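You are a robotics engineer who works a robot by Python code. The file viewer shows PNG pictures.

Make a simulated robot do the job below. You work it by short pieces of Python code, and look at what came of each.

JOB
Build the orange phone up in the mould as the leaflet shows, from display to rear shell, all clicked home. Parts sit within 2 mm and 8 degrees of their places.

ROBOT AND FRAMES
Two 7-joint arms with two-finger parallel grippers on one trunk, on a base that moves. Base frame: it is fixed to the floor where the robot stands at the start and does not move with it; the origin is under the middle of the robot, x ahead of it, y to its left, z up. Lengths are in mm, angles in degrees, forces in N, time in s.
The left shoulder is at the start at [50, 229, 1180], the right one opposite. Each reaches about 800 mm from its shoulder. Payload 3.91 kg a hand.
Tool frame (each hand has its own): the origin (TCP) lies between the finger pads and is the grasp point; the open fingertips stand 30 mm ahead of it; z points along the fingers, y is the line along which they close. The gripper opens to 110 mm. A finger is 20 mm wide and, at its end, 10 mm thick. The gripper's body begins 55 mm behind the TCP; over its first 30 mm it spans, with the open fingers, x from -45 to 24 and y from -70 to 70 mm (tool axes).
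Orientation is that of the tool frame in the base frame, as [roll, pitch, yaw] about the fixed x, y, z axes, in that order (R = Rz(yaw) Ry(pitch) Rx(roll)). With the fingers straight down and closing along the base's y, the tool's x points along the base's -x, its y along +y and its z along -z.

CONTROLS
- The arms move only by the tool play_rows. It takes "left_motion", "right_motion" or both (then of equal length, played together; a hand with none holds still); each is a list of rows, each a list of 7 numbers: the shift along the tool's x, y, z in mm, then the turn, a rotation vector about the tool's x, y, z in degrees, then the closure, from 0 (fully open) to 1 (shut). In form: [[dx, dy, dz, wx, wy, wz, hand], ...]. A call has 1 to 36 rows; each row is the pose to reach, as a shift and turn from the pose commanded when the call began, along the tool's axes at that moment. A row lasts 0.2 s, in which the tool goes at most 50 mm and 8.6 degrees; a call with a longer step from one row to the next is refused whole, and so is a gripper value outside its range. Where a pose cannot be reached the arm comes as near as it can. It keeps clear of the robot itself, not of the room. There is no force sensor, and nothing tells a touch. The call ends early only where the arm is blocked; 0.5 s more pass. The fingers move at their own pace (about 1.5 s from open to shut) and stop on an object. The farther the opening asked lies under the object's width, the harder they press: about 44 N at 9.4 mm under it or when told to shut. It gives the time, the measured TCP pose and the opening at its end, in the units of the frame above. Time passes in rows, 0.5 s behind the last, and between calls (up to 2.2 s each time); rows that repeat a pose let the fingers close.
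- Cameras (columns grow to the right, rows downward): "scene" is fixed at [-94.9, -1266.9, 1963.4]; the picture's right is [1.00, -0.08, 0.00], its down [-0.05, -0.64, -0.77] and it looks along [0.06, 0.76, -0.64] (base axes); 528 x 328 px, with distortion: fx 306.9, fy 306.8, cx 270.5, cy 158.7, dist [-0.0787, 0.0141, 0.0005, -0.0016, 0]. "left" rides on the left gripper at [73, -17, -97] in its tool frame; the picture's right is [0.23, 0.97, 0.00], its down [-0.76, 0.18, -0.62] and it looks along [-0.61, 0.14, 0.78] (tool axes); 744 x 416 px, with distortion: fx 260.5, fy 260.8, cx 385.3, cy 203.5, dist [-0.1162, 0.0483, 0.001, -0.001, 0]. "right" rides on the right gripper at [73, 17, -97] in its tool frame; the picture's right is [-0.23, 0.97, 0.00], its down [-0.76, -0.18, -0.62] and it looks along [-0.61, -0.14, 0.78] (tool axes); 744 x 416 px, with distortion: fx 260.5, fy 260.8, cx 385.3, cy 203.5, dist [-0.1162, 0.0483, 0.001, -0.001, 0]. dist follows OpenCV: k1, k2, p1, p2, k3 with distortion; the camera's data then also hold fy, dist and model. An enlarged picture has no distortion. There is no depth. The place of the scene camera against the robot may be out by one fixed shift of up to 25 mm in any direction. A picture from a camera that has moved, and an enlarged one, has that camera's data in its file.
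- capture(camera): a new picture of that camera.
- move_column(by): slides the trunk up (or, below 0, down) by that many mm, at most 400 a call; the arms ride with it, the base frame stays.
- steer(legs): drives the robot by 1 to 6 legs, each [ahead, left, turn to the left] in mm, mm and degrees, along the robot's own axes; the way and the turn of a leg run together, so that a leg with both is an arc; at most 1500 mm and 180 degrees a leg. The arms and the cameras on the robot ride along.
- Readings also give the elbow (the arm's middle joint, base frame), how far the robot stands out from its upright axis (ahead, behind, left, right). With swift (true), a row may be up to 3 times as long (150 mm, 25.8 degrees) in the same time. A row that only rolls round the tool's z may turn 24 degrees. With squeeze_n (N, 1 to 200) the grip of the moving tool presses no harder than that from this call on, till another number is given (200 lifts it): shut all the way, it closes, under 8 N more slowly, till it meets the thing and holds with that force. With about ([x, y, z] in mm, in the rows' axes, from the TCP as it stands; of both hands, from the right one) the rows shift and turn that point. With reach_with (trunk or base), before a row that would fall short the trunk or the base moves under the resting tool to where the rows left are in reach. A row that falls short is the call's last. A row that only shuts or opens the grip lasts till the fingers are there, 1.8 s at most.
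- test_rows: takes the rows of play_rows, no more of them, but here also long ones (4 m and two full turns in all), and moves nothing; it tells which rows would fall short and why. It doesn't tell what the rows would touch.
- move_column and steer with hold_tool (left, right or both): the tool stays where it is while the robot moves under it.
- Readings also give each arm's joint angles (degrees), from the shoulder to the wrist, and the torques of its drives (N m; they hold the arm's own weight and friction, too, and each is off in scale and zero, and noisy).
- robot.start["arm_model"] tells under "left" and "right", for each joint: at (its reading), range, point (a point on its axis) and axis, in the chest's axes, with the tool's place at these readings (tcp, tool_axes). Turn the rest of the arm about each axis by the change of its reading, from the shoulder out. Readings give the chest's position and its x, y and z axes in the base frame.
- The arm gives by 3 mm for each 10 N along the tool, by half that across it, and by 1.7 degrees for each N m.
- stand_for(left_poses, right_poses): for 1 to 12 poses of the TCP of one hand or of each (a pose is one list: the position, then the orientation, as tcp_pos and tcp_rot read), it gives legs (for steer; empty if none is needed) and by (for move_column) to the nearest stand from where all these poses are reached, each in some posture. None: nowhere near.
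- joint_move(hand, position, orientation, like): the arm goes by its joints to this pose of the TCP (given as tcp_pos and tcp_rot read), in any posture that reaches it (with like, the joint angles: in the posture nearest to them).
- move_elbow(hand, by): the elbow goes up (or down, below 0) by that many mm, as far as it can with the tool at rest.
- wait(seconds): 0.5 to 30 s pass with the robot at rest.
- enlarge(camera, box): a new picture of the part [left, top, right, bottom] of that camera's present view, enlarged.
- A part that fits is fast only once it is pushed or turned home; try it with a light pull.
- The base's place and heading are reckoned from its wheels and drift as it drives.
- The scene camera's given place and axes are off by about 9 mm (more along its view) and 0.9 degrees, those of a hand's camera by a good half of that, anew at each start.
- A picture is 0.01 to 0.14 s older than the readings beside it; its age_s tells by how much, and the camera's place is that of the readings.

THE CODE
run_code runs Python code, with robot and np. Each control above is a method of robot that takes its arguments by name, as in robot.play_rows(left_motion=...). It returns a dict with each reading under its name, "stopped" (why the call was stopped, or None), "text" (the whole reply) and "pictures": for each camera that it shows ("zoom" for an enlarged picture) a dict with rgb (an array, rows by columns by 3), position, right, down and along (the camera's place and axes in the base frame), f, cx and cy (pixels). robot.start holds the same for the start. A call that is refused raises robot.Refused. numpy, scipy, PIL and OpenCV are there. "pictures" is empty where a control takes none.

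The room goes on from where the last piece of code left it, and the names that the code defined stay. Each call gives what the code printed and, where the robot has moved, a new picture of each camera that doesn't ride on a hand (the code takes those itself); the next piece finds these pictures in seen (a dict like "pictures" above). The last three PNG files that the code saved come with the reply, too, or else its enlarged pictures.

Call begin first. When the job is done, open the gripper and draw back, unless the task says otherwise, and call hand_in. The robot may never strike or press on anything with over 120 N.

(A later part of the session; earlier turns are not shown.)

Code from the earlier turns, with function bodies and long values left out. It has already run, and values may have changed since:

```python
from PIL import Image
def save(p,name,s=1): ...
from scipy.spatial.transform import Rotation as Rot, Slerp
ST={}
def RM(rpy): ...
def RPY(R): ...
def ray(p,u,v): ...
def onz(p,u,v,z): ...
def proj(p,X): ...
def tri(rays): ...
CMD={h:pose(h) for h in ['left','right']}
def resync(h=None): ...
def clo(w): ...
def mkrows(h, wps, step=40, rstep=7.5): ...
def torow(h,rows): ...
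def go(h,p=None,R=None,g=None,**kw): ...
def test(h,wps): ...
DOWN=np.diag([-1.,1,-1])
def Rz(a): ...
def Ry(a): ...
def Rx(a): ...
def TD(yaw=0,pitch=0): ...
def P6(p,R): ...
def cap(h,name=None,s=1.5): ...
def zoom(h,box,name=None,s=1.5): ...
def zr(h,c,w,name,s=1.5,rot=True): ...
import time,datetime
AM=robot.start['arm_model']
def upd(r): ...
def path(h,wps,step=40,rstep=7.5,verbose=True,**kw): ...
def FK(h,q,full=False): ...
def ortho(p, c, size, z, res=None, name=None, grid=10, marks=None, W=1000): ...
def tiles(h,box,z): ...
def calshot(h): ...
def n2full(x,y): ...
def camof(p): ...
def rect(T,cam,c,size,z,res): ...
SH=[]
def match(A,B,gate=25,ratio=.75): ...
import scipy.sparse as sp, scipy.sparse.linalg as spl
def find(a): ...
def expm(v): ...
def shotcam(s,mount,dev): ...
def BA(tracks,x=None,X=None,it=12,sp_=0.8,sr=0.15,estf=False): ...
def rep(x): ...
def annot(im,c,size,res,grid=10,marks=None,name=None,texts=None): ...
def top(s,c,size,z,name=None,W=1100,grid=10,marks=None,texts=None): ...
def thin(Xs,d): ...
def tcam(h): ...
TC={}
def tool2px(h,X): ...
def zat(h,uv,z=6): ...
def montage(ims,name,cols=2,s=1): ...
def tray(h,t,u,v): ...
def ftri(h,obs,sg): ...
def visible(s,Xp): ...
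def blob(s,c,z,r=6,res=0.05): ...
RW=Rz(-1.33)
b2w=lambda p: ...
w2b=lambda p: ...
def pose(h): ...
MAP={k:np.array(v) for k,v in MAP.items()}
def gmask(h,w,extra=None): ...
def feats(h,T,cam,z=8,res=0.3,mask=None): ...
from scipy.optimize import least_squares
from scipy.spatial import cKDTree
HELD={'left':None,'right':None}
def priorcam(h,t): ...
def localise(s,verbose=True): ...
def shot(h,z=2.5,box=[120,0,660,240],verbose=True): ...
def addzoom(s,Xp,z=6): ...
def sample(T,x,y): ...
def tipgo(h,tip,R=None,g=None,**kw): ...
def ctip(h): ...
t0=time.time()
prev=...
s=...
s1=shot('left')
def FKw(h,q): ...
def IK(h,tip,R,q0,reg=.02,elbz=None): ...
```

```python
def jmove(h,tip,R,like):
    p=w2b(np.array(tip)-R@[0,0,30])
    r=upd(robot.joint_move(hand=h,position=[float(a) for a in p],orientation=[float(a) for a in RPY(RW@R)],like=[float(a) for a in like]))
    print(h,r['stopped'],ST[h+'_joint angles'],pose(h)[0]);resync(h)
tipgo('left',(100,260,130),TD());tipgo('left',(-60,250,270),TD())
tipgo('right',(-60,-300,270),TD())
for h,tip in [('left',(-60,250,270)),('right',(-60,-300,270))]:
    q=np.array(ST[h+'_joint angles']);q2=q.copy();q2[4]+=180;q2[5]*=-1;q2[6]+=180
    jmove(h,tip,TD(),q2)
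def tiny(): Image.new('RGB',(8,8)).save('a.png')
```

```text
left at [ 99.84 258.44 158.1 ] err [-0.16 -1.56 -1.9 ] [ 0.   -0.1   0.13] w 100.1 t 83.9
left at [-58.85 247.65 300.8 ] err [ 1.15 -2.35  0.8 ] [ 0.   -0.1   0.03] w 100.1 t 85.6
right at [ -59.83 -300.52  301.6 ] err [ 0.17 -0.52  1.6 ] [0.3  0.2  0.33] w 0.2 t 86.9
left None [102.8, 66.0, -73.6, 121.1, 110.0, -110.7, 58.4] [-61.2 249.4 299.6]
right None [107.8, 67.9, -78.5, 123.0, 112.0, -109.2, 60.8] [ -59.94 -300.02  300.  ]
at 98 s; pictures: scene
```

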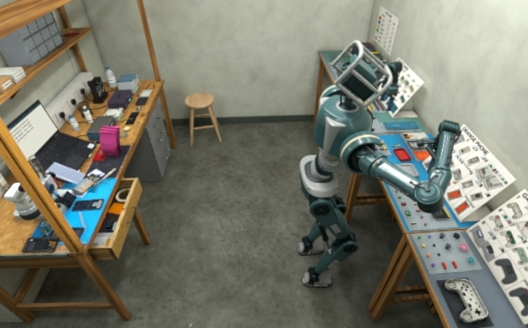

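```python
def localise(s,verbose=True):
    h=s['h'];o0,C0=s['cam0'];F=s['F']
    Pc=(MAP['X']-o0)@C0;ok=Pc[:,2]>30;idx=np.where(ok)[0];n=Pc[ok,:2]/Pc[ok,2:]
    tree=cKDTree(n);I=[];J=[]
    for i,nb in enumerate(tree.query_ball_point(F['n'],0.025)):
        if not nb: continue
        nb=idx[nb];d=np.linalg.norm(MAP['de'][nb]-F['de'][i],axis=1);k=d.argmin()
        if d[k]<230: I.append(i);J.append(nb[k])
    I=np.array(I,int);J=np.array(J,int)
    Xm=MAP['X'][J];ob=F['n'][I];dist=np.linalg.norm(Xm-o0,axis=1)
    sig=np.sqrt(0.07**2+(0.04*F['sz'][I])**2)/dist*1.3
    ps=np.array([1.,1,1]+[np.radians(.15)]*3)
    def rs(v):
        Pc=(Xm-o0-v[:3])@(expm(v[3:])@C0);return (Pc[:,:2]/Pc[:,2:]-ob)/sig[:,None]
    v=np.zeros(6)
    for c in [20,10,5,3,2,1.5,1.5,1.5]:
        r=rs(v);e=np.linalg.norm(r,axis=1);w=1/(1+(e/c)**2)
        Jm=np.stack([((rs(v+np.eye(6)[a]*ps[a]*1e-3)-r)*w[:,None]).ravel()/(ps[a]*1e-3) for a in range(6)],1)
        Hm=Jm.T@Jm+np.diag(1/ps**2);v=v-np.linalg.solve(Hm,Jm.T@(r*w[:,None]).ravel()+v/ps**2)
    e=np.linalg.norm(rs(v),axis=1);setcam(s,(o0+v[:3],expm(v[3:])@C0));s['inl']=Xm[e<2];s['inlI']=I[e<2]
    a=s['tip']-s['cam'][0];A=np.c_[np.eye(3),-np.array([[0,-a[2],a[1]],[a[2],0,-a[0]],[-a[1],a[0],0]])]
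    s['sd']=np.sqrt(np.diag(A@np.linalg.inv(Hm)@A.T));s['n']=int((e<2).sum())
    if verbose: print('loc',h,'n',s['n'],'/',len(e),'tip',s['tip'],'sd',s['sd'],'rot',s['rot'],'dcam',v[:3])
def setcam(s,cam):
    h=s['h'];s['cam']=cam;R=cam[1]@TC[h][1].T;p=cam[0]-R@TC[h][0];s['tool']=(p,R);s['tip']=p+R@[0,0,30]
    s['rot']=Rot.from_matrix(R@DOWN.T).as_euler('xyz',degrees=True)
def extend(S,region=None,minlen=2):
    par={}
    def find(a):
        while par.setdefault(a,a)!=a:
            par[a]=par[par[a]];a=par[a]
        return a
    for i in range(len(S)):
        for j in range(i+1,len(S)):
            for a,b in match(S[i]['F'],S[j]['F'],gate=20): par[find((i,a))]=find((j,b))
    tr={}
    for k in list(par): tr.setdefault(find(k),[]).append(k)
    old=[set(s['inlI']) for s in S]
    T=[t for t in tr.values() if len(set(i for i,_ in t))==len(t)>=2 and sum(a in old[i] for i,a in t)<len(t)]
    def ry(i,a): d=S[i]['cam'][1]@np.r_[S[i]['F']['n'][a],1];return S[i]['cam'][0],d/np.linalg.norm(d)
    TT=[];P=[]
    for t in T:
        rs=[ry(*k) for k in t];D=np.array([d for _,d in rs])
        if np.degrees(np.arccos(np.clip((D@D.T).min(),-1,1)))<8: continue
        q,e=tri(rs)
        if max(e)<1.5 and -3<q[2]<25: TT.append(t);P.append(q)
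    P=np.array(P);ns=len(S)
    si=np.array([i for t in TT for i,_ in t]+[i for i,s in enumerate(S) for _ in s['inlI']])
    ai=[a for t in TT for _,a in t]+[a for s in S for a in s['inlI']]
    pi=np.array([k for k,t in enumerate(TT) for _ in t]);nf=len(pi);FX=np.concatenate([s['inl'] for s in S])
    ob=np.array([S[i]['F']['n'][a] for i,a in zip(si,ai)]);sz=np.array([S[i]['F']['sz'][a] for i,a in zip(si,ai)])
    sig=np.sqrt(0.07**2+(0.04*sz)**2)/170*1.3
    O0=np.array([s['cam0'][0] for s in S]);C0=np.array([s['cam0'][1] for s in S])
    v=np.array([np.r_[s['cam'][0]-s['cam0'][0],Rot.from_matrix(s['cam'][1]@s['cam0'][1].T).as_rotvec()] for s in S])
    def res(v,P):
        C=Rot.from_rotvec(v[:,3:]).as_matrix()@C0;Pc=np.einsum('ni,nij->nj',np.r_[P[pi],FX]-(O0+v[:,:3])[si],C[si])
        return (Pc[:,:2]/Pc[:,2:]-ob)/sig[:,None]
    ps=np.tile([.8,.8,.8]+[np.radians(.12)]*3,ns);n=len(si);rows=np.arange(2*n).reshape(n,2)
    for c in [8,4,3,2,1.5,1.5,1.5]:
        r=res(v,P);w=1/(1+(np.linalg.norm(r,axis=1)/c)**2);I=[];J=[];V=[]
        for a in range(6):
            ep=ps[a]*1e-3;y=v.copy();y[:,a]+=ep;I.append(rows.ravel());J.append(np.repeat(6*si+a,2));V.append(((res(y,P)-r)/ep*w[:,None]).ravel())
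        for a in range(3):
            Y=P.copy();Y[:,a]+=1e-3;I.append(rows[:nf].ravel());J.append(np.repeat(6*ns+3*pi+a,2));V.append(((res(v,Y)-r)/1e-3*w[:,None])[:nf].ravel())
        N=6*ns+P.size;Jm=sp.csr_matrix((np.concatenate(V),(np.concatenate(I),np.concatenate(J))),shape=(2*n,N))
        pr=np.full(N,1e-2);pr[:6*ns]=1/ps**2;g=Jm.T@(r*w[:,None]).ravel();g[:6*ns]+=v.ravel()/ps**2
        d=-spl.spsolve((Jm.T@Jm+sp.diags(pr)).tocsc(),g);v=v+d[:6*ns].reshape(-1,6);P=P+d[6*ns:].reshape(-1,3)
    e=np.linalg.norm(res(v,P),axis=1);em=np.zeros(len(TT));np.maximum.at(em,pi,e[:nf])
    for k,s in enumerate(S):
        t0=s['tip'];setcam(s,(O0[k]+v[k,:3],expm(v[k,3:])@C0[k]))
    nx=[];nd=[];keep=[]
    for t,q,e_ in zip(TT,P,em):
        if e_<1.2 and len(t)>=minlen and (region is None or region(q)):
            keep.append(np.r_[q,len(t)])
            for i,a in t: nx.append(q);nd.append(S[i]['F']['de'][a])
    MAP['X']=np.r_[MAP['X'],nx];MAP['de']=np.r_[MAP['de'],nd];print('added',len(keep),'med',np.median(e),'dpos max',np.abs(v[:,:3]).max())
    return np.array(keep)
def forget(x0,x1,y0,y1,zmin=-5):
    q=MAP['X'];k=~((q[:,0]>x0)&(q[:,0]<x1)&(q[:,1]>y0)&(q[:,1]<y1)&(q[:,2]>zmin));MAP['X']=q[k];MAP['de']=MAP['de'][k]
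SB=[]
tipgo('left',(60,230,150),TD(),0,verbose=False)
for tip,R in [((130,230,80),TD(0,-5)),((150,305,70),TD(0,-5)),((215,305,70),TD(0,-5)),((250,260,70),TD(0,-10)),((205,215,60),TD(0,-5)),((150,170,70),TD(0,0))]:
    tipgo('left',tip,R,verbose=False);SB.append(shot('left'))
K=extend(SB)
montage([top(q,(222,305),(180,110),13,W=800) for q in SB[1:4]],'a.png',3)
```

```text
loc left n 59 / 93 tip [130.02 231.15  79.71] sd [0.12 0.04 0.05] rot [-0.08  5.16 -0.04] dcam [-0.52 -0.85  0.08]
loc left n 31 / 47 tip [151.63 304.36  69.05] sd [0.1  0.07 0.05] rot [-0.19  4.84 -0.03] dcam [-0.46 -0.81  0.11]
loc left n 9 / 14 tip [218.08 303.86  69.38] sd [0.16 0.22 0.24] rot [-0.21  5.1   0.  ] dcam [ 1.31 -1.91  0.52]
EXTRA {'left hand out of reach, approached as far as the arm can': 'row 1 (row 1: the arm is stretched; short by 17.0 mm and 1.0 degrees)'}
STOPPED None
[225.7  296.07  99.1 ]
Traceback (most recent call last):
  File "code30", line 84, in <module>
    tipgo('left',tip,R,verbose=False);SB.append(shot('left'))
    ~~~~~^^^^^^^^^^^^^^^^^^^^^^^^^^^^
  File "code25", line 84, in tipgo
    return go(h,np.array(tip,float)-R@[0,0,30],R,g,**kw)
  File "code4", line 34, in go
    def go(h,p=None,R=None,g=None,**kw): return path(h,[(p,R,g)],**kw)
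                                                ~~~~^^^^^^^^^^^^^^^^^^
  File "code14", line 19, in path
    print('STOPPED',r['stopped']); resync(h); print(pose(h)[0]); raise RuntimeError('stopped')
                                                                 ^^^^^^^^^^^^^^^^^^^^^^^^^^^^^
RuntimeError: stopped
at 103 s; pictures: scene, 303_zoom.png, 304_zoom.png, 305_zoom.png
```

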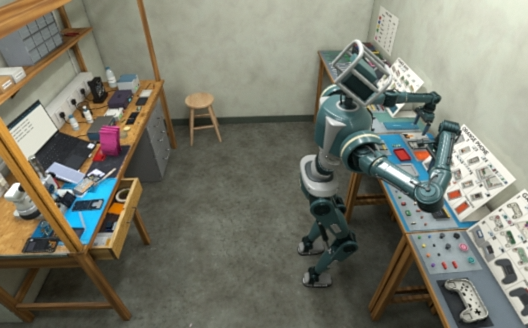

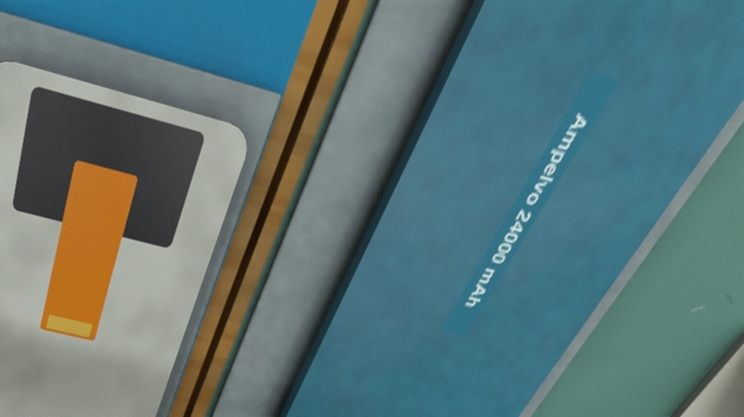

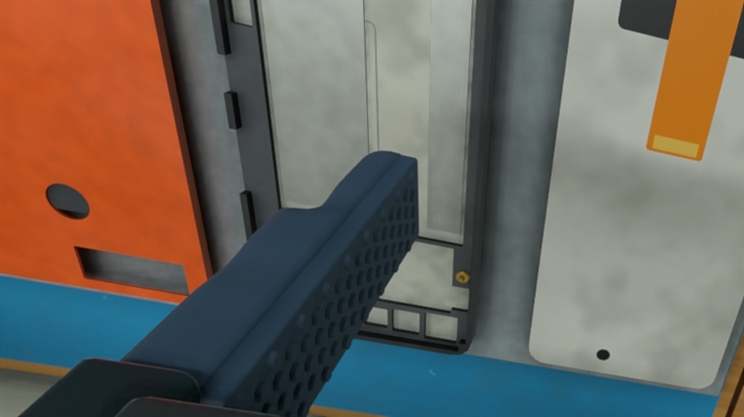

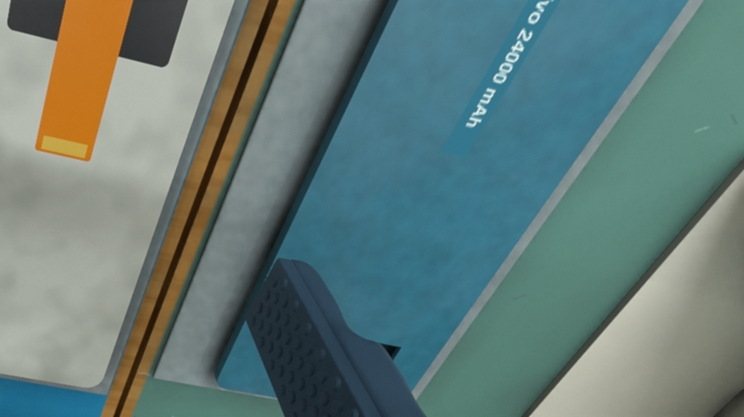

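```python
for tip,R in [((215,260,55),TD(0,0)),((205,215,60),TD(0,-5)),((150,170,70),TD(0,0))]:
    tipgo('left',tip,R,verbose=False);SB.append(shot('left'))
K=extend(SB)
montage([top(q,(222,305),(180,110),13,W=800) for q in SB[1:4]],'a.png',3)
```

```text
loc left n 16 / 23 tip [216.94 260.29  55.82] sd [0.1  0.12 0.13] rot [0.33 0.01 0.21] dcam [ 0.23 -1.26 -0.88]
loc left n 28 / 40 tip [205.47 214.48  60.37] sd [0.13 0.11 0.14] rot [0.05 4.8  0.27] dcam [-0.26  0.22  0.02]
loc left n 57 / 95 tip [151.91 169.25  69.31] sd [0.11 0.04 0.06] rot [ 0.09 -0.24  0.24] dcam [-0.18  0.61  0.16]
added 350 med 0.3122041022245513 dpos max 2.249838178508614
at 106 s; pictures: scene, a.png
```

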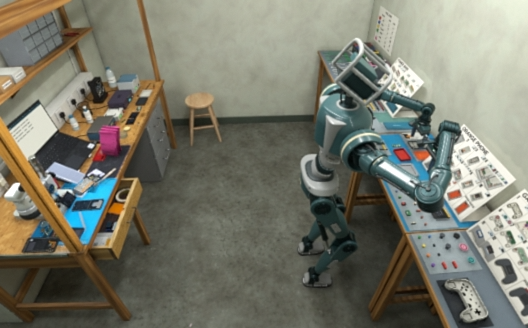

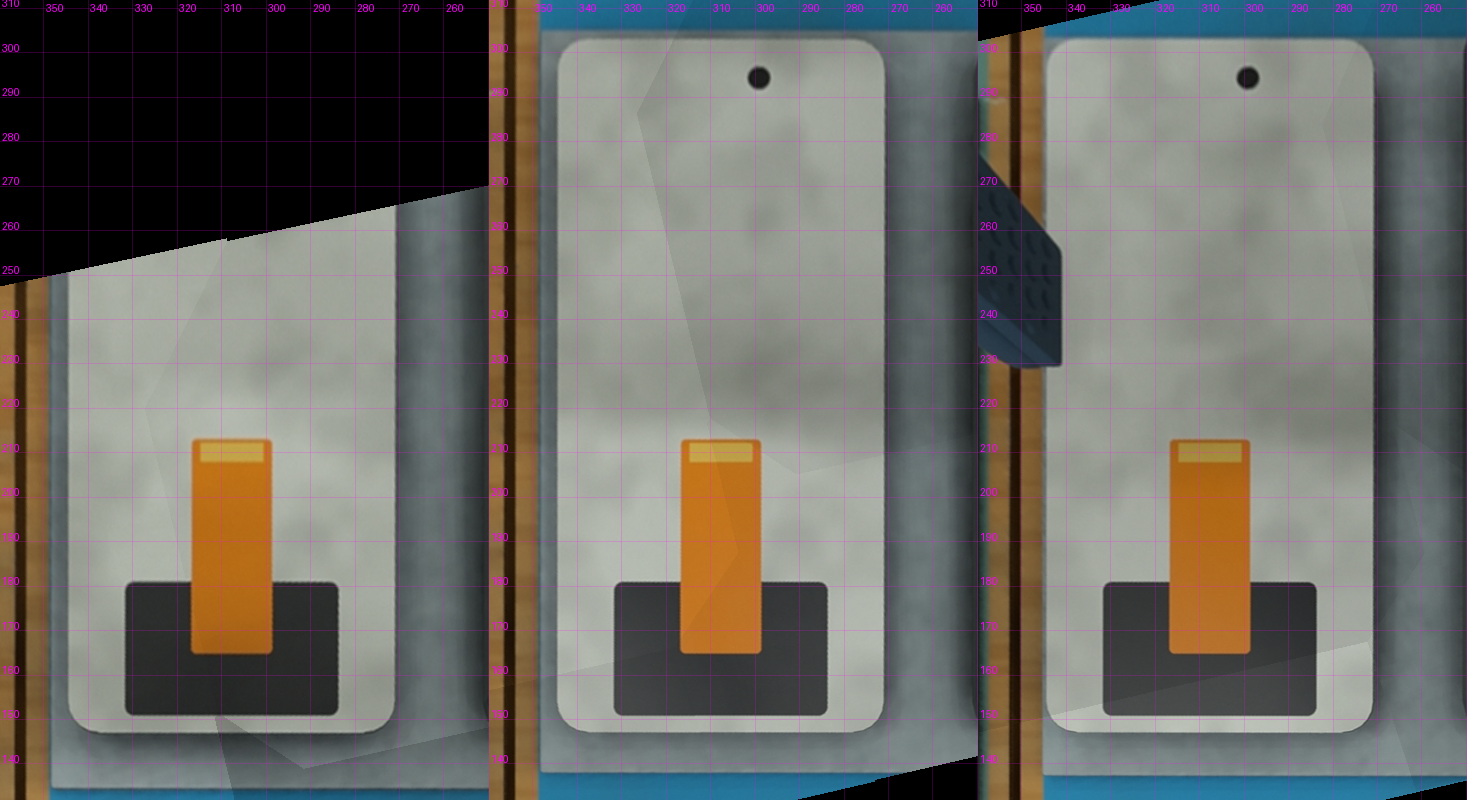

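```python
from scipy.ndimage import gaussian_filter1d
from scipy.signal import find_peaks
def prof(s,P):
    Pc=(P-s['cam'][0])@s['cam'][1];im,ok=sample(s['tiles'],Pc[...,0]/Pc[...,2],Pc[...,1]/Pc[...,2]);return im.astype(float),ok
def edge(s,ax,v,rng,z,hw=1.5,n=1,res=.03):
    t=np.arange(-hw,hw+1e-9,res)+v;a=np.linspace(rng[0],rng[1],40)
    A,Tt=np.meshgrid(a,t,indexing='ij');P=np.stack([Tt,A,np.full(A.shape,float(z))] if ax=='x' else [A,Tt,np.full(A.shape,float(z))],-1)
    im,ok=prof(s,P)
    if ok.mean()<.99: return np.nan if n==1 else []
    pr=im.mean(0);g=gaussian_filter1d(pr,.06/res,axis=0,order=1,mode='nearest')/res;m=np.linalg.norm(g,axis=1)
    pk,_=find_peaks(m);pk=sorted(pk,key=lambda k:-m[k])[:n];o=[]
    for k in pk:
        dk=.5*(m[k-1]-m[k+1])/(m[k-1]-2*m[k]+m[k+1]);o.append((round(float(t[k]+dk*res),2),int(m[k]*np.sign(g[k].sum()))))
    if n==1: return o[0][0] if o else np.nan
    return sorted(o)
for q in SB[1:4]:
    print('x',[edge(q,'x',147,r,13) for r in[(282,292),(325,335)]],[edge(q,'x',303,r,13) for r in[(282,292),(325,335)]],'y',[edge(q,'y',271,r,13) for r in[(160,170),(280,290)]],[edge(q,'y',344.5,r,13) for r in[(160,170),(280,290)]],q['cam'][0])
print(np.median(K[(K[:,0]>150)&(K[:,0]<300)&(K[:,1]>275)&(K[:,1]<340),2]))
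for q in [s,SH[9],SH[10],SH[8],SH[13]]:
    print('x',edge(q,'x',-78.3,(-30,30),14.5,n=2),edge(q,'x',78.3,(-30,30),14.5,n=2),'y',edge(q,'y',-37.3,(-60,-35),14.5,n=2),edge(q,'y',37.3,(-60,-35),14.5,n=2),q['cam'][0])
print([ (np.round(q[2],1)) for q in np.unique(MAP['X'],axis=0) if abs(q[0])<93 and abs(q[1])<53 and q[2]>13])
tiny()
```

```text
x [147.09, 147.14] [nan, nan] y [271.17, nan] [344.62, nan] [ 88.67 289.4  202.64]
x [147.22, 147.24] [303.13, 303.22] y [271.16, 270.96] [344.62, 344.55] [155.06 288.32 203.21]
x [147.15, 147.22] [303.3, 303.3] y [271.14, 270.96] [344.6, 344.56] [142.45 243.65 183.34]
13.080385623086986
x [] [(78.19, 231), (79.09, -49)] y [(-37.4, -330), (-36.78, 192)] [(36.02, -116), (37.41, 329)] [-63.39 -15.06 176.6 ]
x [(-78.55, -287), (-76.93, 92)] [(78.16, 205), (79.25, -39)] y [(-37.5, -200), (-36.84, 62)] [(36.46, -97), (37.34, 241)] [-78.2  -20.29 275.55]
x [(-78.56, -301), (-76.93, 81)] [] y [(-37.71, -117), (-37.04, 20)] [(35.85, -24), (37.29, 263)] [-69.51 -60.11 230.89]
x [(-78.54, -350), (-76.89, 69)] [(78.21, 245), (79.1, -55)] y [(-37.43, -295), (-36.76, 188)] [(36.61, -172), (37.45, 385)] [-56.18  -6.12 237.75]
x [] [(77.74, -122), (78.41, 246)] y [] [(36.2, -78), (37.64, 288)] [ 50.05  33.6  239.66]
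[np.float64(14.1), np.float64(14.2), np.float64(14.4), np.float64(14.2), np.float64(14.1), np.float64(14.4), np.float64(14.4), np.float64(14.2), np.float64(14.6), np.float64(14.5), np.float64(14.7), np.float64(14.7), np.float64(14.6), np.float64(14.7), np.float64(14.8), np.float64(14.4), np.float64(14.5), np.float64(14.3), np.float64(14.3), np.float64(14.0), np.float64(13.0), np.float64(13.3), np.float64(15.0), np.float64(15.7), np.float64(14.8), np.float64(14.7), np.float64(14.3), np.float64(15.5), np.float64(14.1), np.float64(13.4), np.float64(13.7), np.float64(14.7), np.float64(14.7), np.float64(14.7), np.float64(14.7), np.float64(14.7), np.float64(14.7), np.float64(13.3), np.float64(14.7), np.float64(14.3), np.float64(14.6)]
at 106 s; pictures: a.png
```

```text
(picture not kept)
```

```python
OFF={h:np.zeros(3) for h in CMD};ROFF={h:np.zeros(3) for h in CMD}
LAST={}
def cmdfor(h,tip,R):
    Rc=expm(-ROFF[h])@R;return np.array(tip,float)-OFF[h]-Rc@[0,0,30],Rc
def learn(h,s,gain=1.,rot=True):
    OFF[h]=OFF[h]+gain*(s['tip']-ctip(h)-OFF[h])
    if rot: ROFF[h]=ROFF[h]+gain*(Rot.from_matrix(s['tool'][1]@CMD[h][1].T).as_rotvec()-ROFF[h])
def down(h,tip,R,lift=5,g=None,step=3):
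    # come onto the pose from above
    p,Rc=cmdfor(h,tip,R);p0,R0=CMD[h];w=[]
    if p0[2]<p[2]+lift-.01: w.append((np.r_[p0[:2],p[2]+lift],None,g))
    w+=[(p+[0,0,lift],Rc,g,25),(p+[0,0,lift],Rc,g),(p,Rc,g,step),(p,Rc,g)]
    path(h,w,verbose=False)
def servo(h,tip,R,tol=.2,n=4,lift=5,g=None,ztol=None,**kw):
    tip=np.array(tip,float)
    for k in range(n):
        down(h,tip,R,lift,g);s=shot(h,verbose=False,**kw);e=s['tip']-tip;er=Rot.from_matrix(s['tool'][1]@R.T).as_rotvec(degrees=True)
        print(' servo',h,'tip',s['tip'],'err',e,'rot',er,'n',s['n'],'sd %.2f'%s['sd'].max(),'w',s['w'])
        LAST[h]=s
        if s['n']<8 or s['sd'].max()>.4: print('poor fix');return s
        ok=np.abs(e[:2]).max()<tol and abs(e[2])<(ztol or 1.5*tol) and np.abs(er).max()<.2
        learn(h,s,.5 if ok else (1. if np.abs(e).max()>.5 else .8))
        if ok: break
    return s
def view(s,Xp,z=6,rot=True):
    t=addzoom(s,Xp,z);a=np.asarray(t['rgb']).astype('uint8');return a[::-1,::-1] if rot else a
print(test('left',[(np.array([225,307.8,70]),TD(),0),(np.array([225,307.8,38]),TD(),0)]))
tipgo('left',(215,307.8,60),TD(),clo(84),verbose=False)
s=servo('left',(222,307.8,20),TD(),tol=.4)
montage([view(s,(222,271,13),4),view(s,(222,344.5,13),4)][::-1],'a.png')
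```

```text
every row is in reach
 servo left tip [222.51 307.65  21.23] err [ 0.51 -0.15  1.23] rot [-0.04 -0.23  0.18] n 63 sd 0.06 w 84.1
 servo left tip [222.21 306.75  20.15] err [ 0.21 -1.05  0.15] rot [0.03 0.33 0.19] n 64 sd 0.08 w 84.1
 servo left tip [222.35 307.77  20.7 ] err [ 0.35 -0.03  0.7 ] rot [ 0.01 -0.25 -0.3 ] n 61 sd 0.11 w 84.1
 servo left tip [221.76 308.84  19.08] err [-0.24  1.04 -0.92] rot [-0.02 -0.11  0.17] n 57 sd 0.06 w 84.1
at 112 s; pictures: scene, a.png
```

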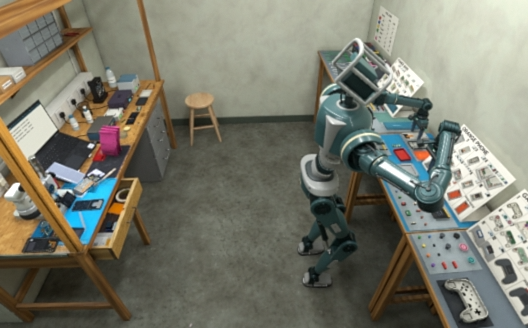

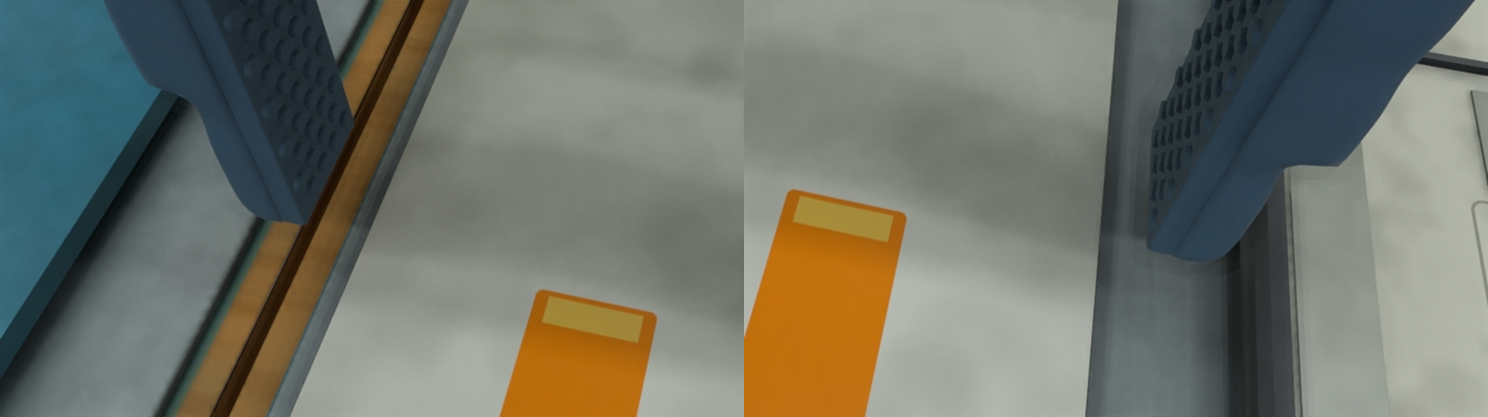

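```python
h='left';p0,R0=CMD[h];p0=p0+[0,0,6]
def qs(h): return shot(h,z=2.2,box=[230,10,560,190],verbose=False)
def trial(name,w):
    path(h,w,verbose=False);s=qs(h)
    print(name,'off',s['tip']-ctip(h),'rot',Rot.from_matrix(s['tool'][1]@CMD[h][1].T).as_rotvec(degrees=True),'n',s['n'],'sd %.2f'%s['sd'].max(),'read',pose(h)[0]-CMD[h][0],np.array(ST[h+'_joint angles']),np.array(ST['chest position']))
t0=time.time()
for k in range(4): trial('vert',[(p0+[0,0,5],R0,None),(p0+[0,0,5],R0,None),(p0,R0,None,3),(p0,R0,None)])
Rr=expm(np.radians([1,1,1]))@R0
for k in range(4): trial('diag',[(p0+[-4,4,6],Rr,None),(p0+[-4,4,6],Rr,None),(p0,R0,None,3),(p0,R0,None)])
for k in range(3): trial('slow',[(p0+[0,0,5],R0,None),(p0+[0,0,5],R0,None),(p0,R0,None,.7),(p0,R0,None),(p0,R0,None)])
print(time.time()-t0);tiny()
```

```text
vert off [ 1.42 -0.78  0.78] rot [ 0.09 -0.14  0.34] n 9 sd 0.29 read [ 1.11 -0.84 -0.01] [ 77.   25.5 -81.4  33.2  81.  -81.9   6.5] [ 293.5 -130.2 1203.1]
vert off [ 0.26 -1.32  1.  ] rot [ 0.06 -0.32  0.18] n 13 sd 0.13 read [-0.49 -1.07 -0.41] [ 76.9  26.  -81.1  34.2  80.7 -82.    7. ] [ 293.4 -130.2 1203.1]
vert off [ 1.39 -0.14  1.54] rot [ 0.1  -0.18  0.28] n 4 sd 0.30 read [0.89 0.06 1.09] [ 76.9  25.6 -80.9  33.2  80.6 -82.    6.4] [ 293.5 -130.2 1203.1]
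vert off [ 1.37 -0.46  0.75] rot [ 0.11 -0.2   0.17] n 9 sd 0.25 read [ 0.69 -0.25  0.69] [ 76.8  25.6 -80.7  33.3  80.4 -82.    6.5] [ 293.5 -130.2 1203.1]
diag off [ 0.87 -1.26  0.64] rot [0.34 0.28 0.38] n 8 sd 0.24 read [ 0.54 -2.15  0.99] [ 76.9  25.  -80.6  32.5  80.1 -82.5   6.4] [ 293.4 -130.2 1203.1]
diag off [ 1.47 -0.28  0.76] rot [-0.02 -0.1   0.2 ] n 9 sd 0.25 read [ 0.59 -0.05  1.99] [ 76.7  25.4 -80.2  33.   80.  -82.2   6.1] [ 293.5 -130.2 1203.1]
diag off [ 1.39 -1.43  0.36] rot [0.16 0.03 0.27] n 5 sd 0.37 read [-0.07 -1.86  0.29] [ 76.6  25.2 -80.   32.9  79.7 -82.4   6.4] [ 293.5 -130.2 1203.1]
diag off [ 0.94 -1.27  1.3 ] rot [-0.03  0.12  0.05] n 8 sd 0.17 read [ 0.62 -1.25  1.29] [ 76.6  25.1 -79.6  32.5  79.5 -82.5   6. ] [ 293.5 -130.2 1203.1]
slow off [ 1.11 -0.96  1.04] rot [0.01 0.11 0.26] n 9 sd 0.28 read [ 0.52 -1.35  1.49] [ 76.5  25.2 -79.4  32.7  79.3 -82.6   6.1] [ 293.4 -130.2 1203.1]
slow off [ 1.11 -0.85  0.53] rot [-0.02  0.09  0.25] n 8 sd 0.30 read [ 0.32 -1.25  1.29] [ 76.4  25.2 -79.2  32.7  79.2 -82.7   6.1] [ 293.4 -130.2 1203.1]
slow off [ 0.85 -0.81  1.11] rot [0.02 0.21 0.26] n 8 sd 0.29 read [ 0.12 -1.36  2.39] [ 76.4  25.3 -79.   33.   79.  -82.8   6.3] [ 293.5 -130.2 1203.1]
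82.04434323310852
at 130 s; pictures: scene, a.png
```

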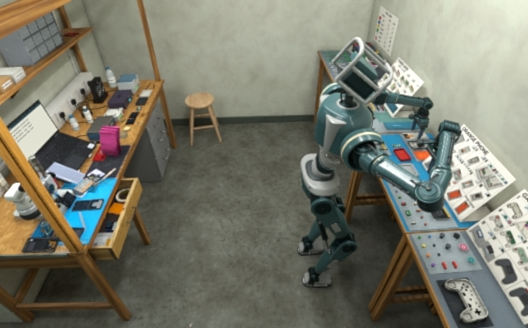

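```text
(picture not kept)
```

```python
def down(h,tip,R,lift=4,g=None,step=.7):
    p,Rc=cmdfor(h,tip,R);p0,R0=CMD[h];w=[]
    if p0[2]<p[2]+lift-.01: w.append((np.r_[p0[:2],p[2]+lift],None,g))
    if p0[2]>p[2]+lift+3 and np.linalg.norm(p0[:2]-p[:2])>1.5: w.append((np.r_[p[:2],p0[2]],Rc,g,30))
    w+=[(p+[0,0,lift],Rc,g,15),(p+[0,0,lift],Rc,g),(p,Rc,g,step),(p,Rc,g),(p,Rc,g)]
    path(h,w,verbose=False)
def servo(h,tip,R,tol=.2,n=4,lift=4,g=None,ztol=None,rtol=.3,**kw):
    tip=np.array(tip,float)
    for k in range(n):
        down(h,tip,R,lift,g);s=shot(h,verbose=False,**kw);e=s['tip']-tip;er=Rot.from_matrix(s['tool'][1]@R.T).as_rotvec(degrees=True)
        print(' servo',h,'tip',s['tip'],'err',e,'rot',er,'n',s['n'],'sd %.2f'%s['sd'].max(),'w',s['w'])
        LAST[h]=s
        if s['n']<8 or s['sd'].max()>.4: print('poor fix');return s
        ok=np.abs(e[:2]).max()<tol and abs(e[2])<(ztol or 1.5*tol) and np.abs(er).max()<rtol
        gain=.5 if ok else (1. if k==0 else .65)
        learn(h,s,gain,rot=False)
        ROFF[h]=ROFF[h]+(.5 if np.abs(er).max()>.15 else 0)*np.radians(er)
        if ok: break
    return s
OFF['left']=np.array([1.05,-.9,.9]);ROFF['left']=np.radians([0,0,.25])
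s=servo('left',(222,307.8,10.0),TD(),tol=.4,ztol=.5,n=3)
montage([view(s,(222,271,13),4),view(s,(222,344.5,13),4)][::-1],'a.png')
```

```text
servo left tip [222.24 307.63  10.07] err [ 0.24 -0.17  0.07] rot [-0.05  0.3   0.15] n 43 sd 0.06 w 84.1
 servo left tip [221.76 308.16   9.63] err [-0.24  0.36 -0.37] rot [-0.05 -0.24  0.13] n 43 sd 0.09 w 84.1
at 134 s; pictures: scene, a.png
```

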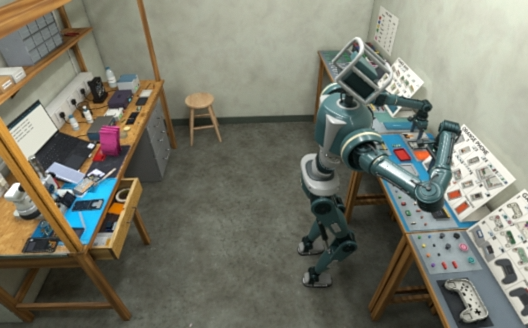

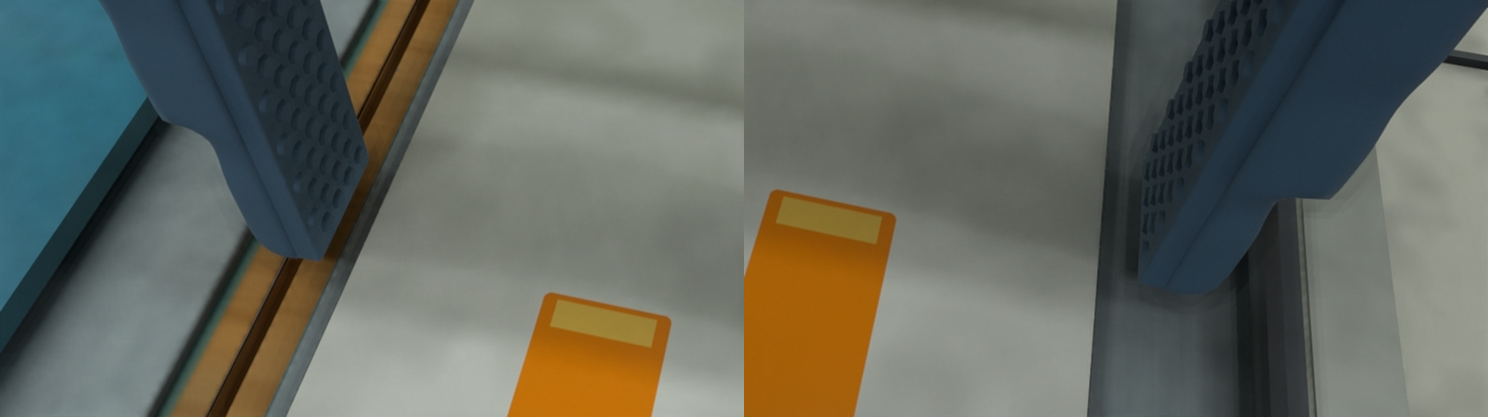

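```python
def grip(h,w,sq=None,n=1):
    kw={} if sq is None else dict(squeeze_n=sq)
    path(h,[(None,None,clo(w))]*n,verbose=False,**kw);upd(robot.wait(seconds=.5));print(' grip',h,ST[h+'_grip_width'])
def inhand(s):
    q=dict(s);o,C=TC[s['h']];q['cam']=(DOWN@(o-[0,0,30]),DOWN@C);return q
grip('left',0,20,3)
HELD['left']=((-85,85),(-38,38),(26,30))
forget(140,310,268,348,8)
sg=shot('left');zt=13.05-sg['tip'][2]
def dispm(q,zt):
    q=inhand(q)
    print('hand x',[edge(q,'x',81.5,r,zt,hw=2.5) for r in[(-22,-15),(15,22)]],'flex',edge(q,'x',-9,(-6,6),zt,hw=2.5),'y',[edge(q,'y',-36.7,r,zt) for r in[(-55,-45),(-25,-15)]],[edge(q,'y',36.7,r,zt) for r in[(-55,-45),(-25,-15)]])
dispm(sg,zt)
go('left',CMD['left'][0]+[0,0,8],step=2);go('left',CMD['left'][0]+[0,0,35],step=10)
s=shot('left');dispm(s,zt)
montage([top(inhand(q),(5,0),(180,110),zt,W=700) for q in (sg,s)],'a.png')
```

```text
grip left 73.2
loc left n 29 / 48 tip [221.7  308.01   9.54] sd [0.04 0.1  0.06] rot [-0.03 -0.25  0.14] dcam [ 0.11 -0.87 -0.28]
hand x [nan, nan] flex -8.46 y [-36.84, -36.91] [36.8, 36.68]
left at [219.93 307.74  47.6 ] err [-0.71 -1.12  0.57] [ 0.07 -0.05  0.45] w 73.2 t 137.2
left at [221.53 307.47  83.8 ] err [ 0.9  -1.39  1.77] [-0.03  0.05  0.45] w 73.2 t 138.4
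loc left n 94 / 118 tip [221.63 307.47  53.31] sd [0.05 0.08 0.06] rot [ 0.03 -0.3   0.11] dcam [0.47 0.52 0.2 ]
hand x [nan, nan] flex -8.45 y [-36.83, -36.88] [36.87, 36.74]
at 138 s; pictures: scene, a.png
```

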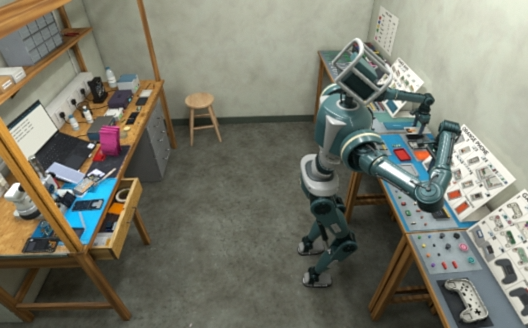

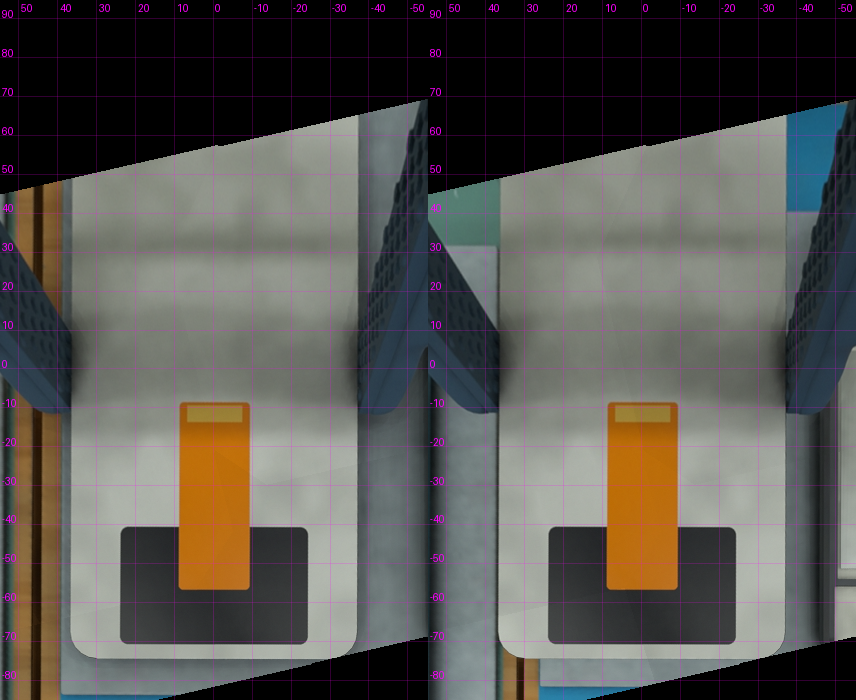

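```python
tipgo('left',(150,250,75),step=25,verbose=False)
tipgo('left',(-3.5,0,60),step=25,verbose=False)
print(test('right',[(np.array([-40,-250,150]),TD(45,10),0),(np.array([0,-125,40])-TD(90,35)@[0,0,30],TD(90,35),0)]))
tipgo('right',(-40,-250,120),TD(45,10),0)
tipgo('right',(0,-135,50),TD(90,35),0)
print(ST['right_joint angles'],b2w(ST['right_elbow']))
Rd=Rz(.17)@Ry(-.25)@TD()
s=servo('left',(-3.54,.04,17),Rd,tol=.2,n=4)
sr=shot('right')
montage([view(sr,(0,0,14),2),view(s,(-70,0,14),3)],'a.png')
```

```text
every row is in reach
right at [ -44.91 -253.66  147.3 ] err [-1.23  0.02 -2.24] [-0.14  0.14  0.03] w 109.9 t 144.3
right at [   0.75 -152.57   75.3 ] err [ 0.75 -0.37  0.73] [ 0.1  -0.16 -0.08] w 109.9 t 146.1
[71.8, 57.4, -90.4, 114.3, 96.3, -50.7, -40.0] [-165.78 -506.33  289.2 ]
 servo left tip [-2.92 -0.72 16.4 ] err [ 0.62 -0.76 -0.6 ] rot [-0.02  0.12  0.01] n 60 sd 0.04 w 73.2
 servo left tip [-3.65  0.97 17.76] err [-0.11  0.93  0.76] rot [-0.03  0.14  0.01] n 61 sd 0.04 w 73.2
 servo left tip [-3.47 -0.2  16.76] err [ 0.07 -0.24 -0.24] rot [-0.06  0.15  0.  ] n 64 sd 0.04 w 73.2
 servo left tip [-3.27  0.06 17.  ] err [ 0.27  0.02 -0.  ] rot [-0.06  0.11  0.01] n 62 sd 0.04 w 73.2
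loc right n 74 / 121 tip [   1.64 -134.67   50.56] sd [0.05 0.07 0.07] rot [ -0.25 -34.91  89.95] dcam [-1.04 -1.31 -0.88]
at 156 s; pictures: scene, a.png
```

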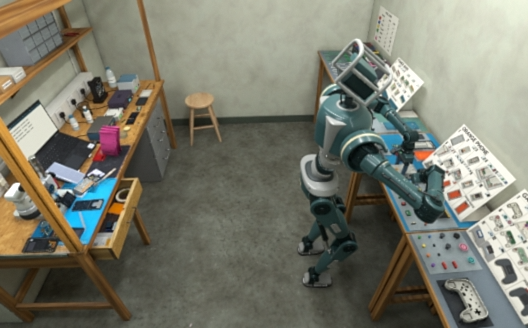

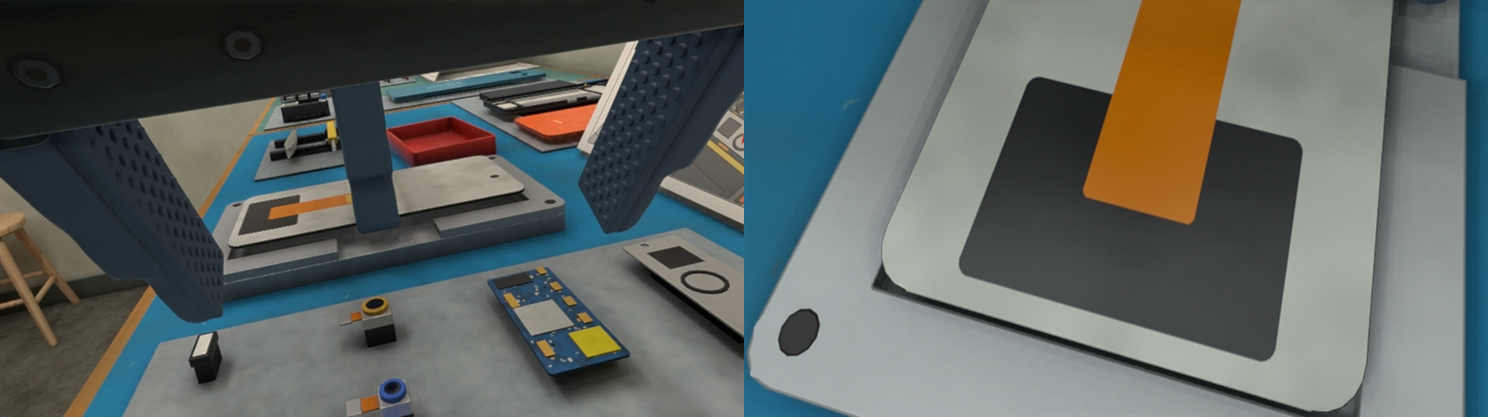

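```python
zz=s['tip'][2]+zt
print('own',[edge(s,'x',-78,r,zz) for r in[(-25,-15),(15,25)]],[edge(s,'y',v,(-65,-50),zz,hw=.8) for v in(-36.8,36.8)])
view(sr,(-60,-10,18),6);view(sr,(60,-10,18),6)
print('side',edge(sr,'x',-78,(-25,25),zz,n=2),edge(sr,'x',78,(-25,25),zz,n=2))
def lower(h,dz,step=.7,dxy=(0,0)):
    p=CMD[h][0]+[dxy[0],dxy[1],-dz];path(h,[(p,None,None,step),(p,None,None),(p,None,None)],verbose=False)
lower('left',5.5,dxy=(-.15,0));s=shot('left');print('off',s['tip']-ctip('left'),OFF['left'])
zz=s['tip'][2]+zt
print('own',[edge(s,'x',-78,r,zz) for r in[(-25,-15),(15,25)]],[edge(s,'y',v,(-65,-50),zz,hw=.8) for v in(-36.8,36.8)],edge(inhand(s),'x',-9,(-6,6),zt,hw=2.5))
sr=shot('right',verbose=False)
montage([view(sr,(-55,-10,14),5),view(sr,(55,-10,14),5)],'a.png')
```

```text
own [-77.72, -77.73] [-36.89, 36.64]
side [(-77.61, 216), (-77.2, -22)] [(77.63, 11), (78.17, -148)]
loc left n 63 / 100 tip [-3.88  0.4  11.12] sd [0.02 0.03 0.03] rot [-0.02 -0.12  0.18] dcam [0.41 0.65 0.87]
off [ 1.57 -0.84  0.14] [ 1.94 -1.18  0.52]
own [-78.25, -78.28] [-36.6, 37.02] -8.43
at 158 s; pictures: scene, a.png
```

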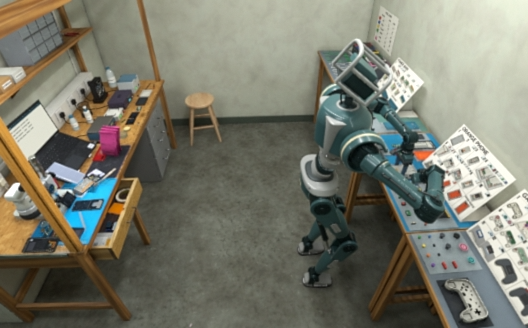

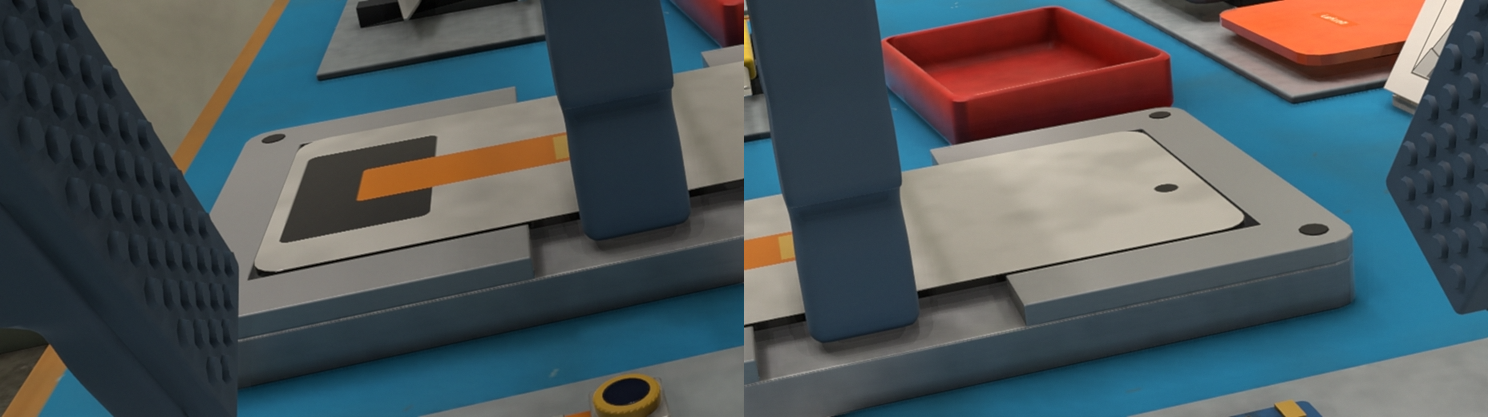

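```python
lower('left',.9,.45)
grip('left',82)
HELD['left']=None;forget(-79,79,-38,38,8)
go('left',CMD['left'][0]+[0,0,15],step=5,verbose=False)
s=shot('left');sr=shot('right',verbose=False)
def hgt(shots,ax,v,rng,z0,hw=1.5):
    pass
print('own',[edge(s,'x',-78,r,12.05,n=2) for r in[(-25,-15),(15,25)]],[edge(s,'y',v,(-20,-5),12.05,hw=.8) for v in(-36.8,36.8)],'flex',edge(s,'x',-12,(-6,6),12.05),edge(s,'y',9,(-40,-20),12.05),edge(s,'y',-9,(-40,-20),12.05))
montage([view(sr,(-55,-10,14),5),view(sr,(55,-10,14),5)],'a.png')
print('side',edge(sr,'x',-12,(-6,6),12.05),edge(sr,'y',9,(-40,-20),12.05),edge(sr,'y',-9,(-40,-20),12.05))
```

```text
grip left 81.8
loc left n 41 / 94 tip [-4.62  0.47 25.3 ] sd [0.03 0.04 0.03] rot [-0.03 -0.19  0.15] dcam [-0.28 -0.02 -1.25]
own [[(-78.7, -398), (-78.4, -439)], [(-78.74, -390), (-78.45, -399)]] [-36.57, 36.67] flex -12.4 8.98 -9.03
side -12.14 8.91 -9.09
at 161 s; pictures: scene, a.png
```

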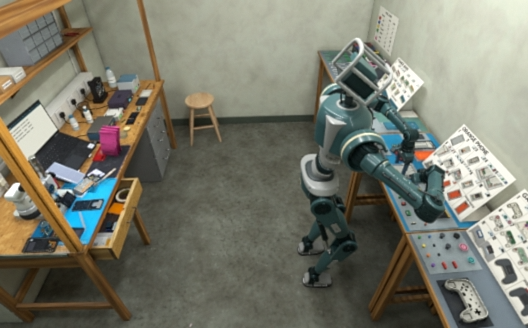

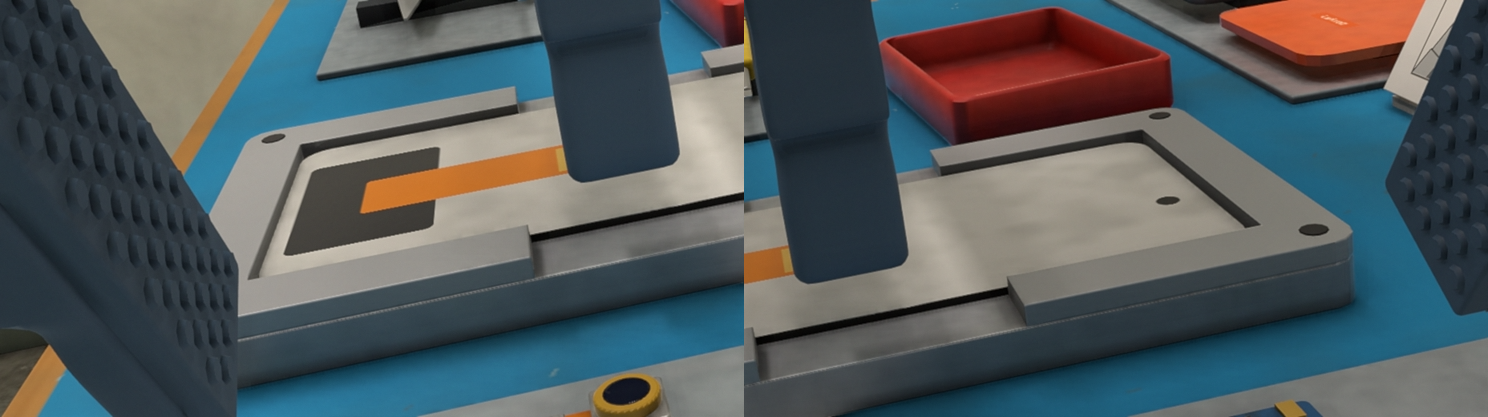

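```python
def press(h,xy,ztop,depth,R=None,hold=3,look=None,step=.7,back=8):
    R=TD() if R is None else R
    down(h,(xy[0],xy[1],ztop+2),R,lift=3)
    p=CMD[h][0].copy()
    path(h,[(p-[0,0,2+depth],None,None,step)]+[(None,None,None)]*hold,verbose=False)
    print(' pressed: read err',pose(h)[0]-CMD[h][0],'tq',ST[h+'_joint torques'])
    s=None
    if look: s=shot(h);print(' give',s['tip']-ctip(h)-OFF[h])
    path(h,[(p+[0,0,back],None,None,2.5)],verbose=False)
    return s
OFF['left']=np.array([1.6,-.85,.2])
b0=[view(sr,(-55,-10,14),6),view(sr,(55,-10,14),6)]
grip('left',0,20,2)
press('left',(5,0),12.1,4,look=True)
s=shot('left');sr2=shot('right',verbose=False)
b1=[view(sr2,(-55,-10,14),6),view(sr2,(55,-10,14),6)]
print('own',[edge(s,'y',v,(-20,-5),12.05,hw=.8) for v in(-36.8,36.8)],'flex',edge(s,'x',-12,(-6,6),12.05),edge(s,'y',9,(-40,-20),12.05),edge(s,'y',-9,(-40,-20),12.05))
print('side',edge(sr2,'x',-12,(-6,6),12.05),edge(sr2,'y',9,(-40,-20),12.05),edge(sr2,'y',-9,(-40,-20),12.05),sr2['cam'][0]-sr['cam'][0])
montage([np.clip(128+2*(b.astype(int)-a),0,255) for a,b in zip(b0,b1)],'a.png')
```

```text
grip left 0.0
 pressed: read err [ 1.55 -1.76  3.8 ] tq [11.44, -1.58, 3.94, 1.15, -0.09, 0.1, -0.14]
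loc left n 64 / 103 tip [ 5.61 -0.14 11.37] sd [0.02 0.04 0.03] rot [-0.03 -0.2   0.15] dcam [0.29 0.85 0.4 ]
 give [ 0.61 -0.14  3.27]
loc left n 85 / 131 tip [ 5.71 -0.71 22.38] sd [0.03 0.04 0.03] rot [-0.04 -0.2   0.16] dcam [0.41 0.11 0.12]
own [-36.66, 36.58] flex -12.46 8.91 -9.11
side -12.46 8.92 -9.08 [-0.1  -0.2   0.18]
at 172 s; pictures: scene, a.png
```

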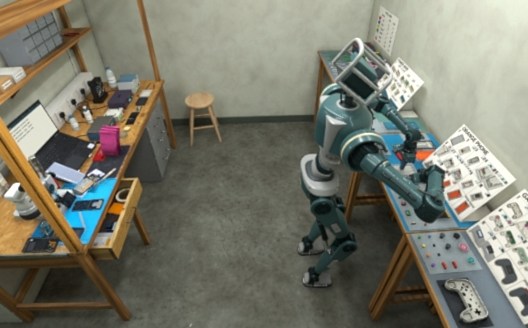

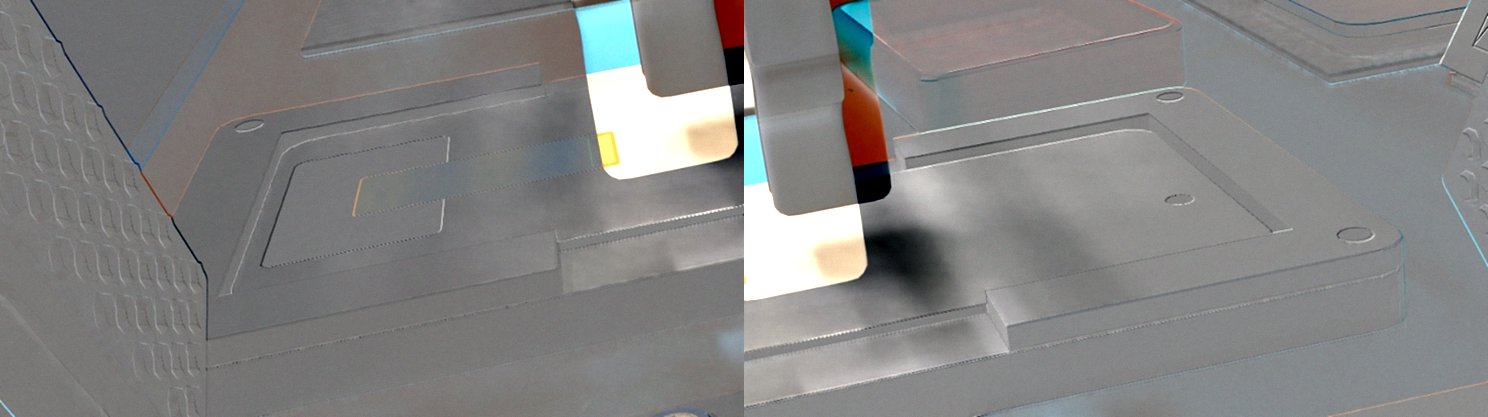

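```python
grip('left',82)
s=servo('left',(0,0,10.4),TD(),tol=.4,ztol=.35,n=3)
grip('left',0,3,8)
sa=shot('left');print(edge(sa,'x',-12,(-6,6),12.05),edge(sa,'x',-78,(-25,25),12.05,n=2))
go('left',CMD['left'][0]+[0,0,2.0],step=.5);upd(robot.wait(seconds=.5))
sb=shot('left');print(edge(sb,'x',-12,(-6,6),12.05,hw=2.5),sb['w'])
sr2=shot('right',verbose=False)
montage([view(sr2,(-40,-20,14),6),view(sr2,(40,-20,14),6)],'a.png')
```

```text
grip left 82.1
 servo left tip [ 0.19 -0.95 10.88] err [ 0.19 -0.95  0.48] rot [-0.05 -0.23 -0.29] n 36 sd 0.04 w 82.1
 servo left tip [0.43 0.5  9.53] err [ 0.43  0.5  -0.87] rot [-0.03  0.14  0.06] n 44 sd 0.04 w 82.1
 servo left tip [ 0.39  0.71 10.82] err [0.39 0.71 0.42] rot [-0.05  0.12  0.05] n 43 sd 0.04 w 82.1
 grip left 73.3
loc left n 59 / 95 tip [ 0.36  0.68 10.87] sd [0.02 0.04 0.04] rot [-0.03  0.1   0.06] dcam [ 1.16 -1.68 -0.01]
-12.5 []
left at [-0.39 -0.06 43.6 ] err [ 1.64 -1.5   1.32] [0.02 0.02 0.18] w 63.4 t 184.8
loc left n 79 / 121 tip [-0.3   0.78 12.9 ] sd [0.02 0.04 0.03] rot [0.01 0.18 0.08] dcam [-0.44 -0.11  0.12]
-12.58 48.3
at 188 s; pictures: scene, a.png
```

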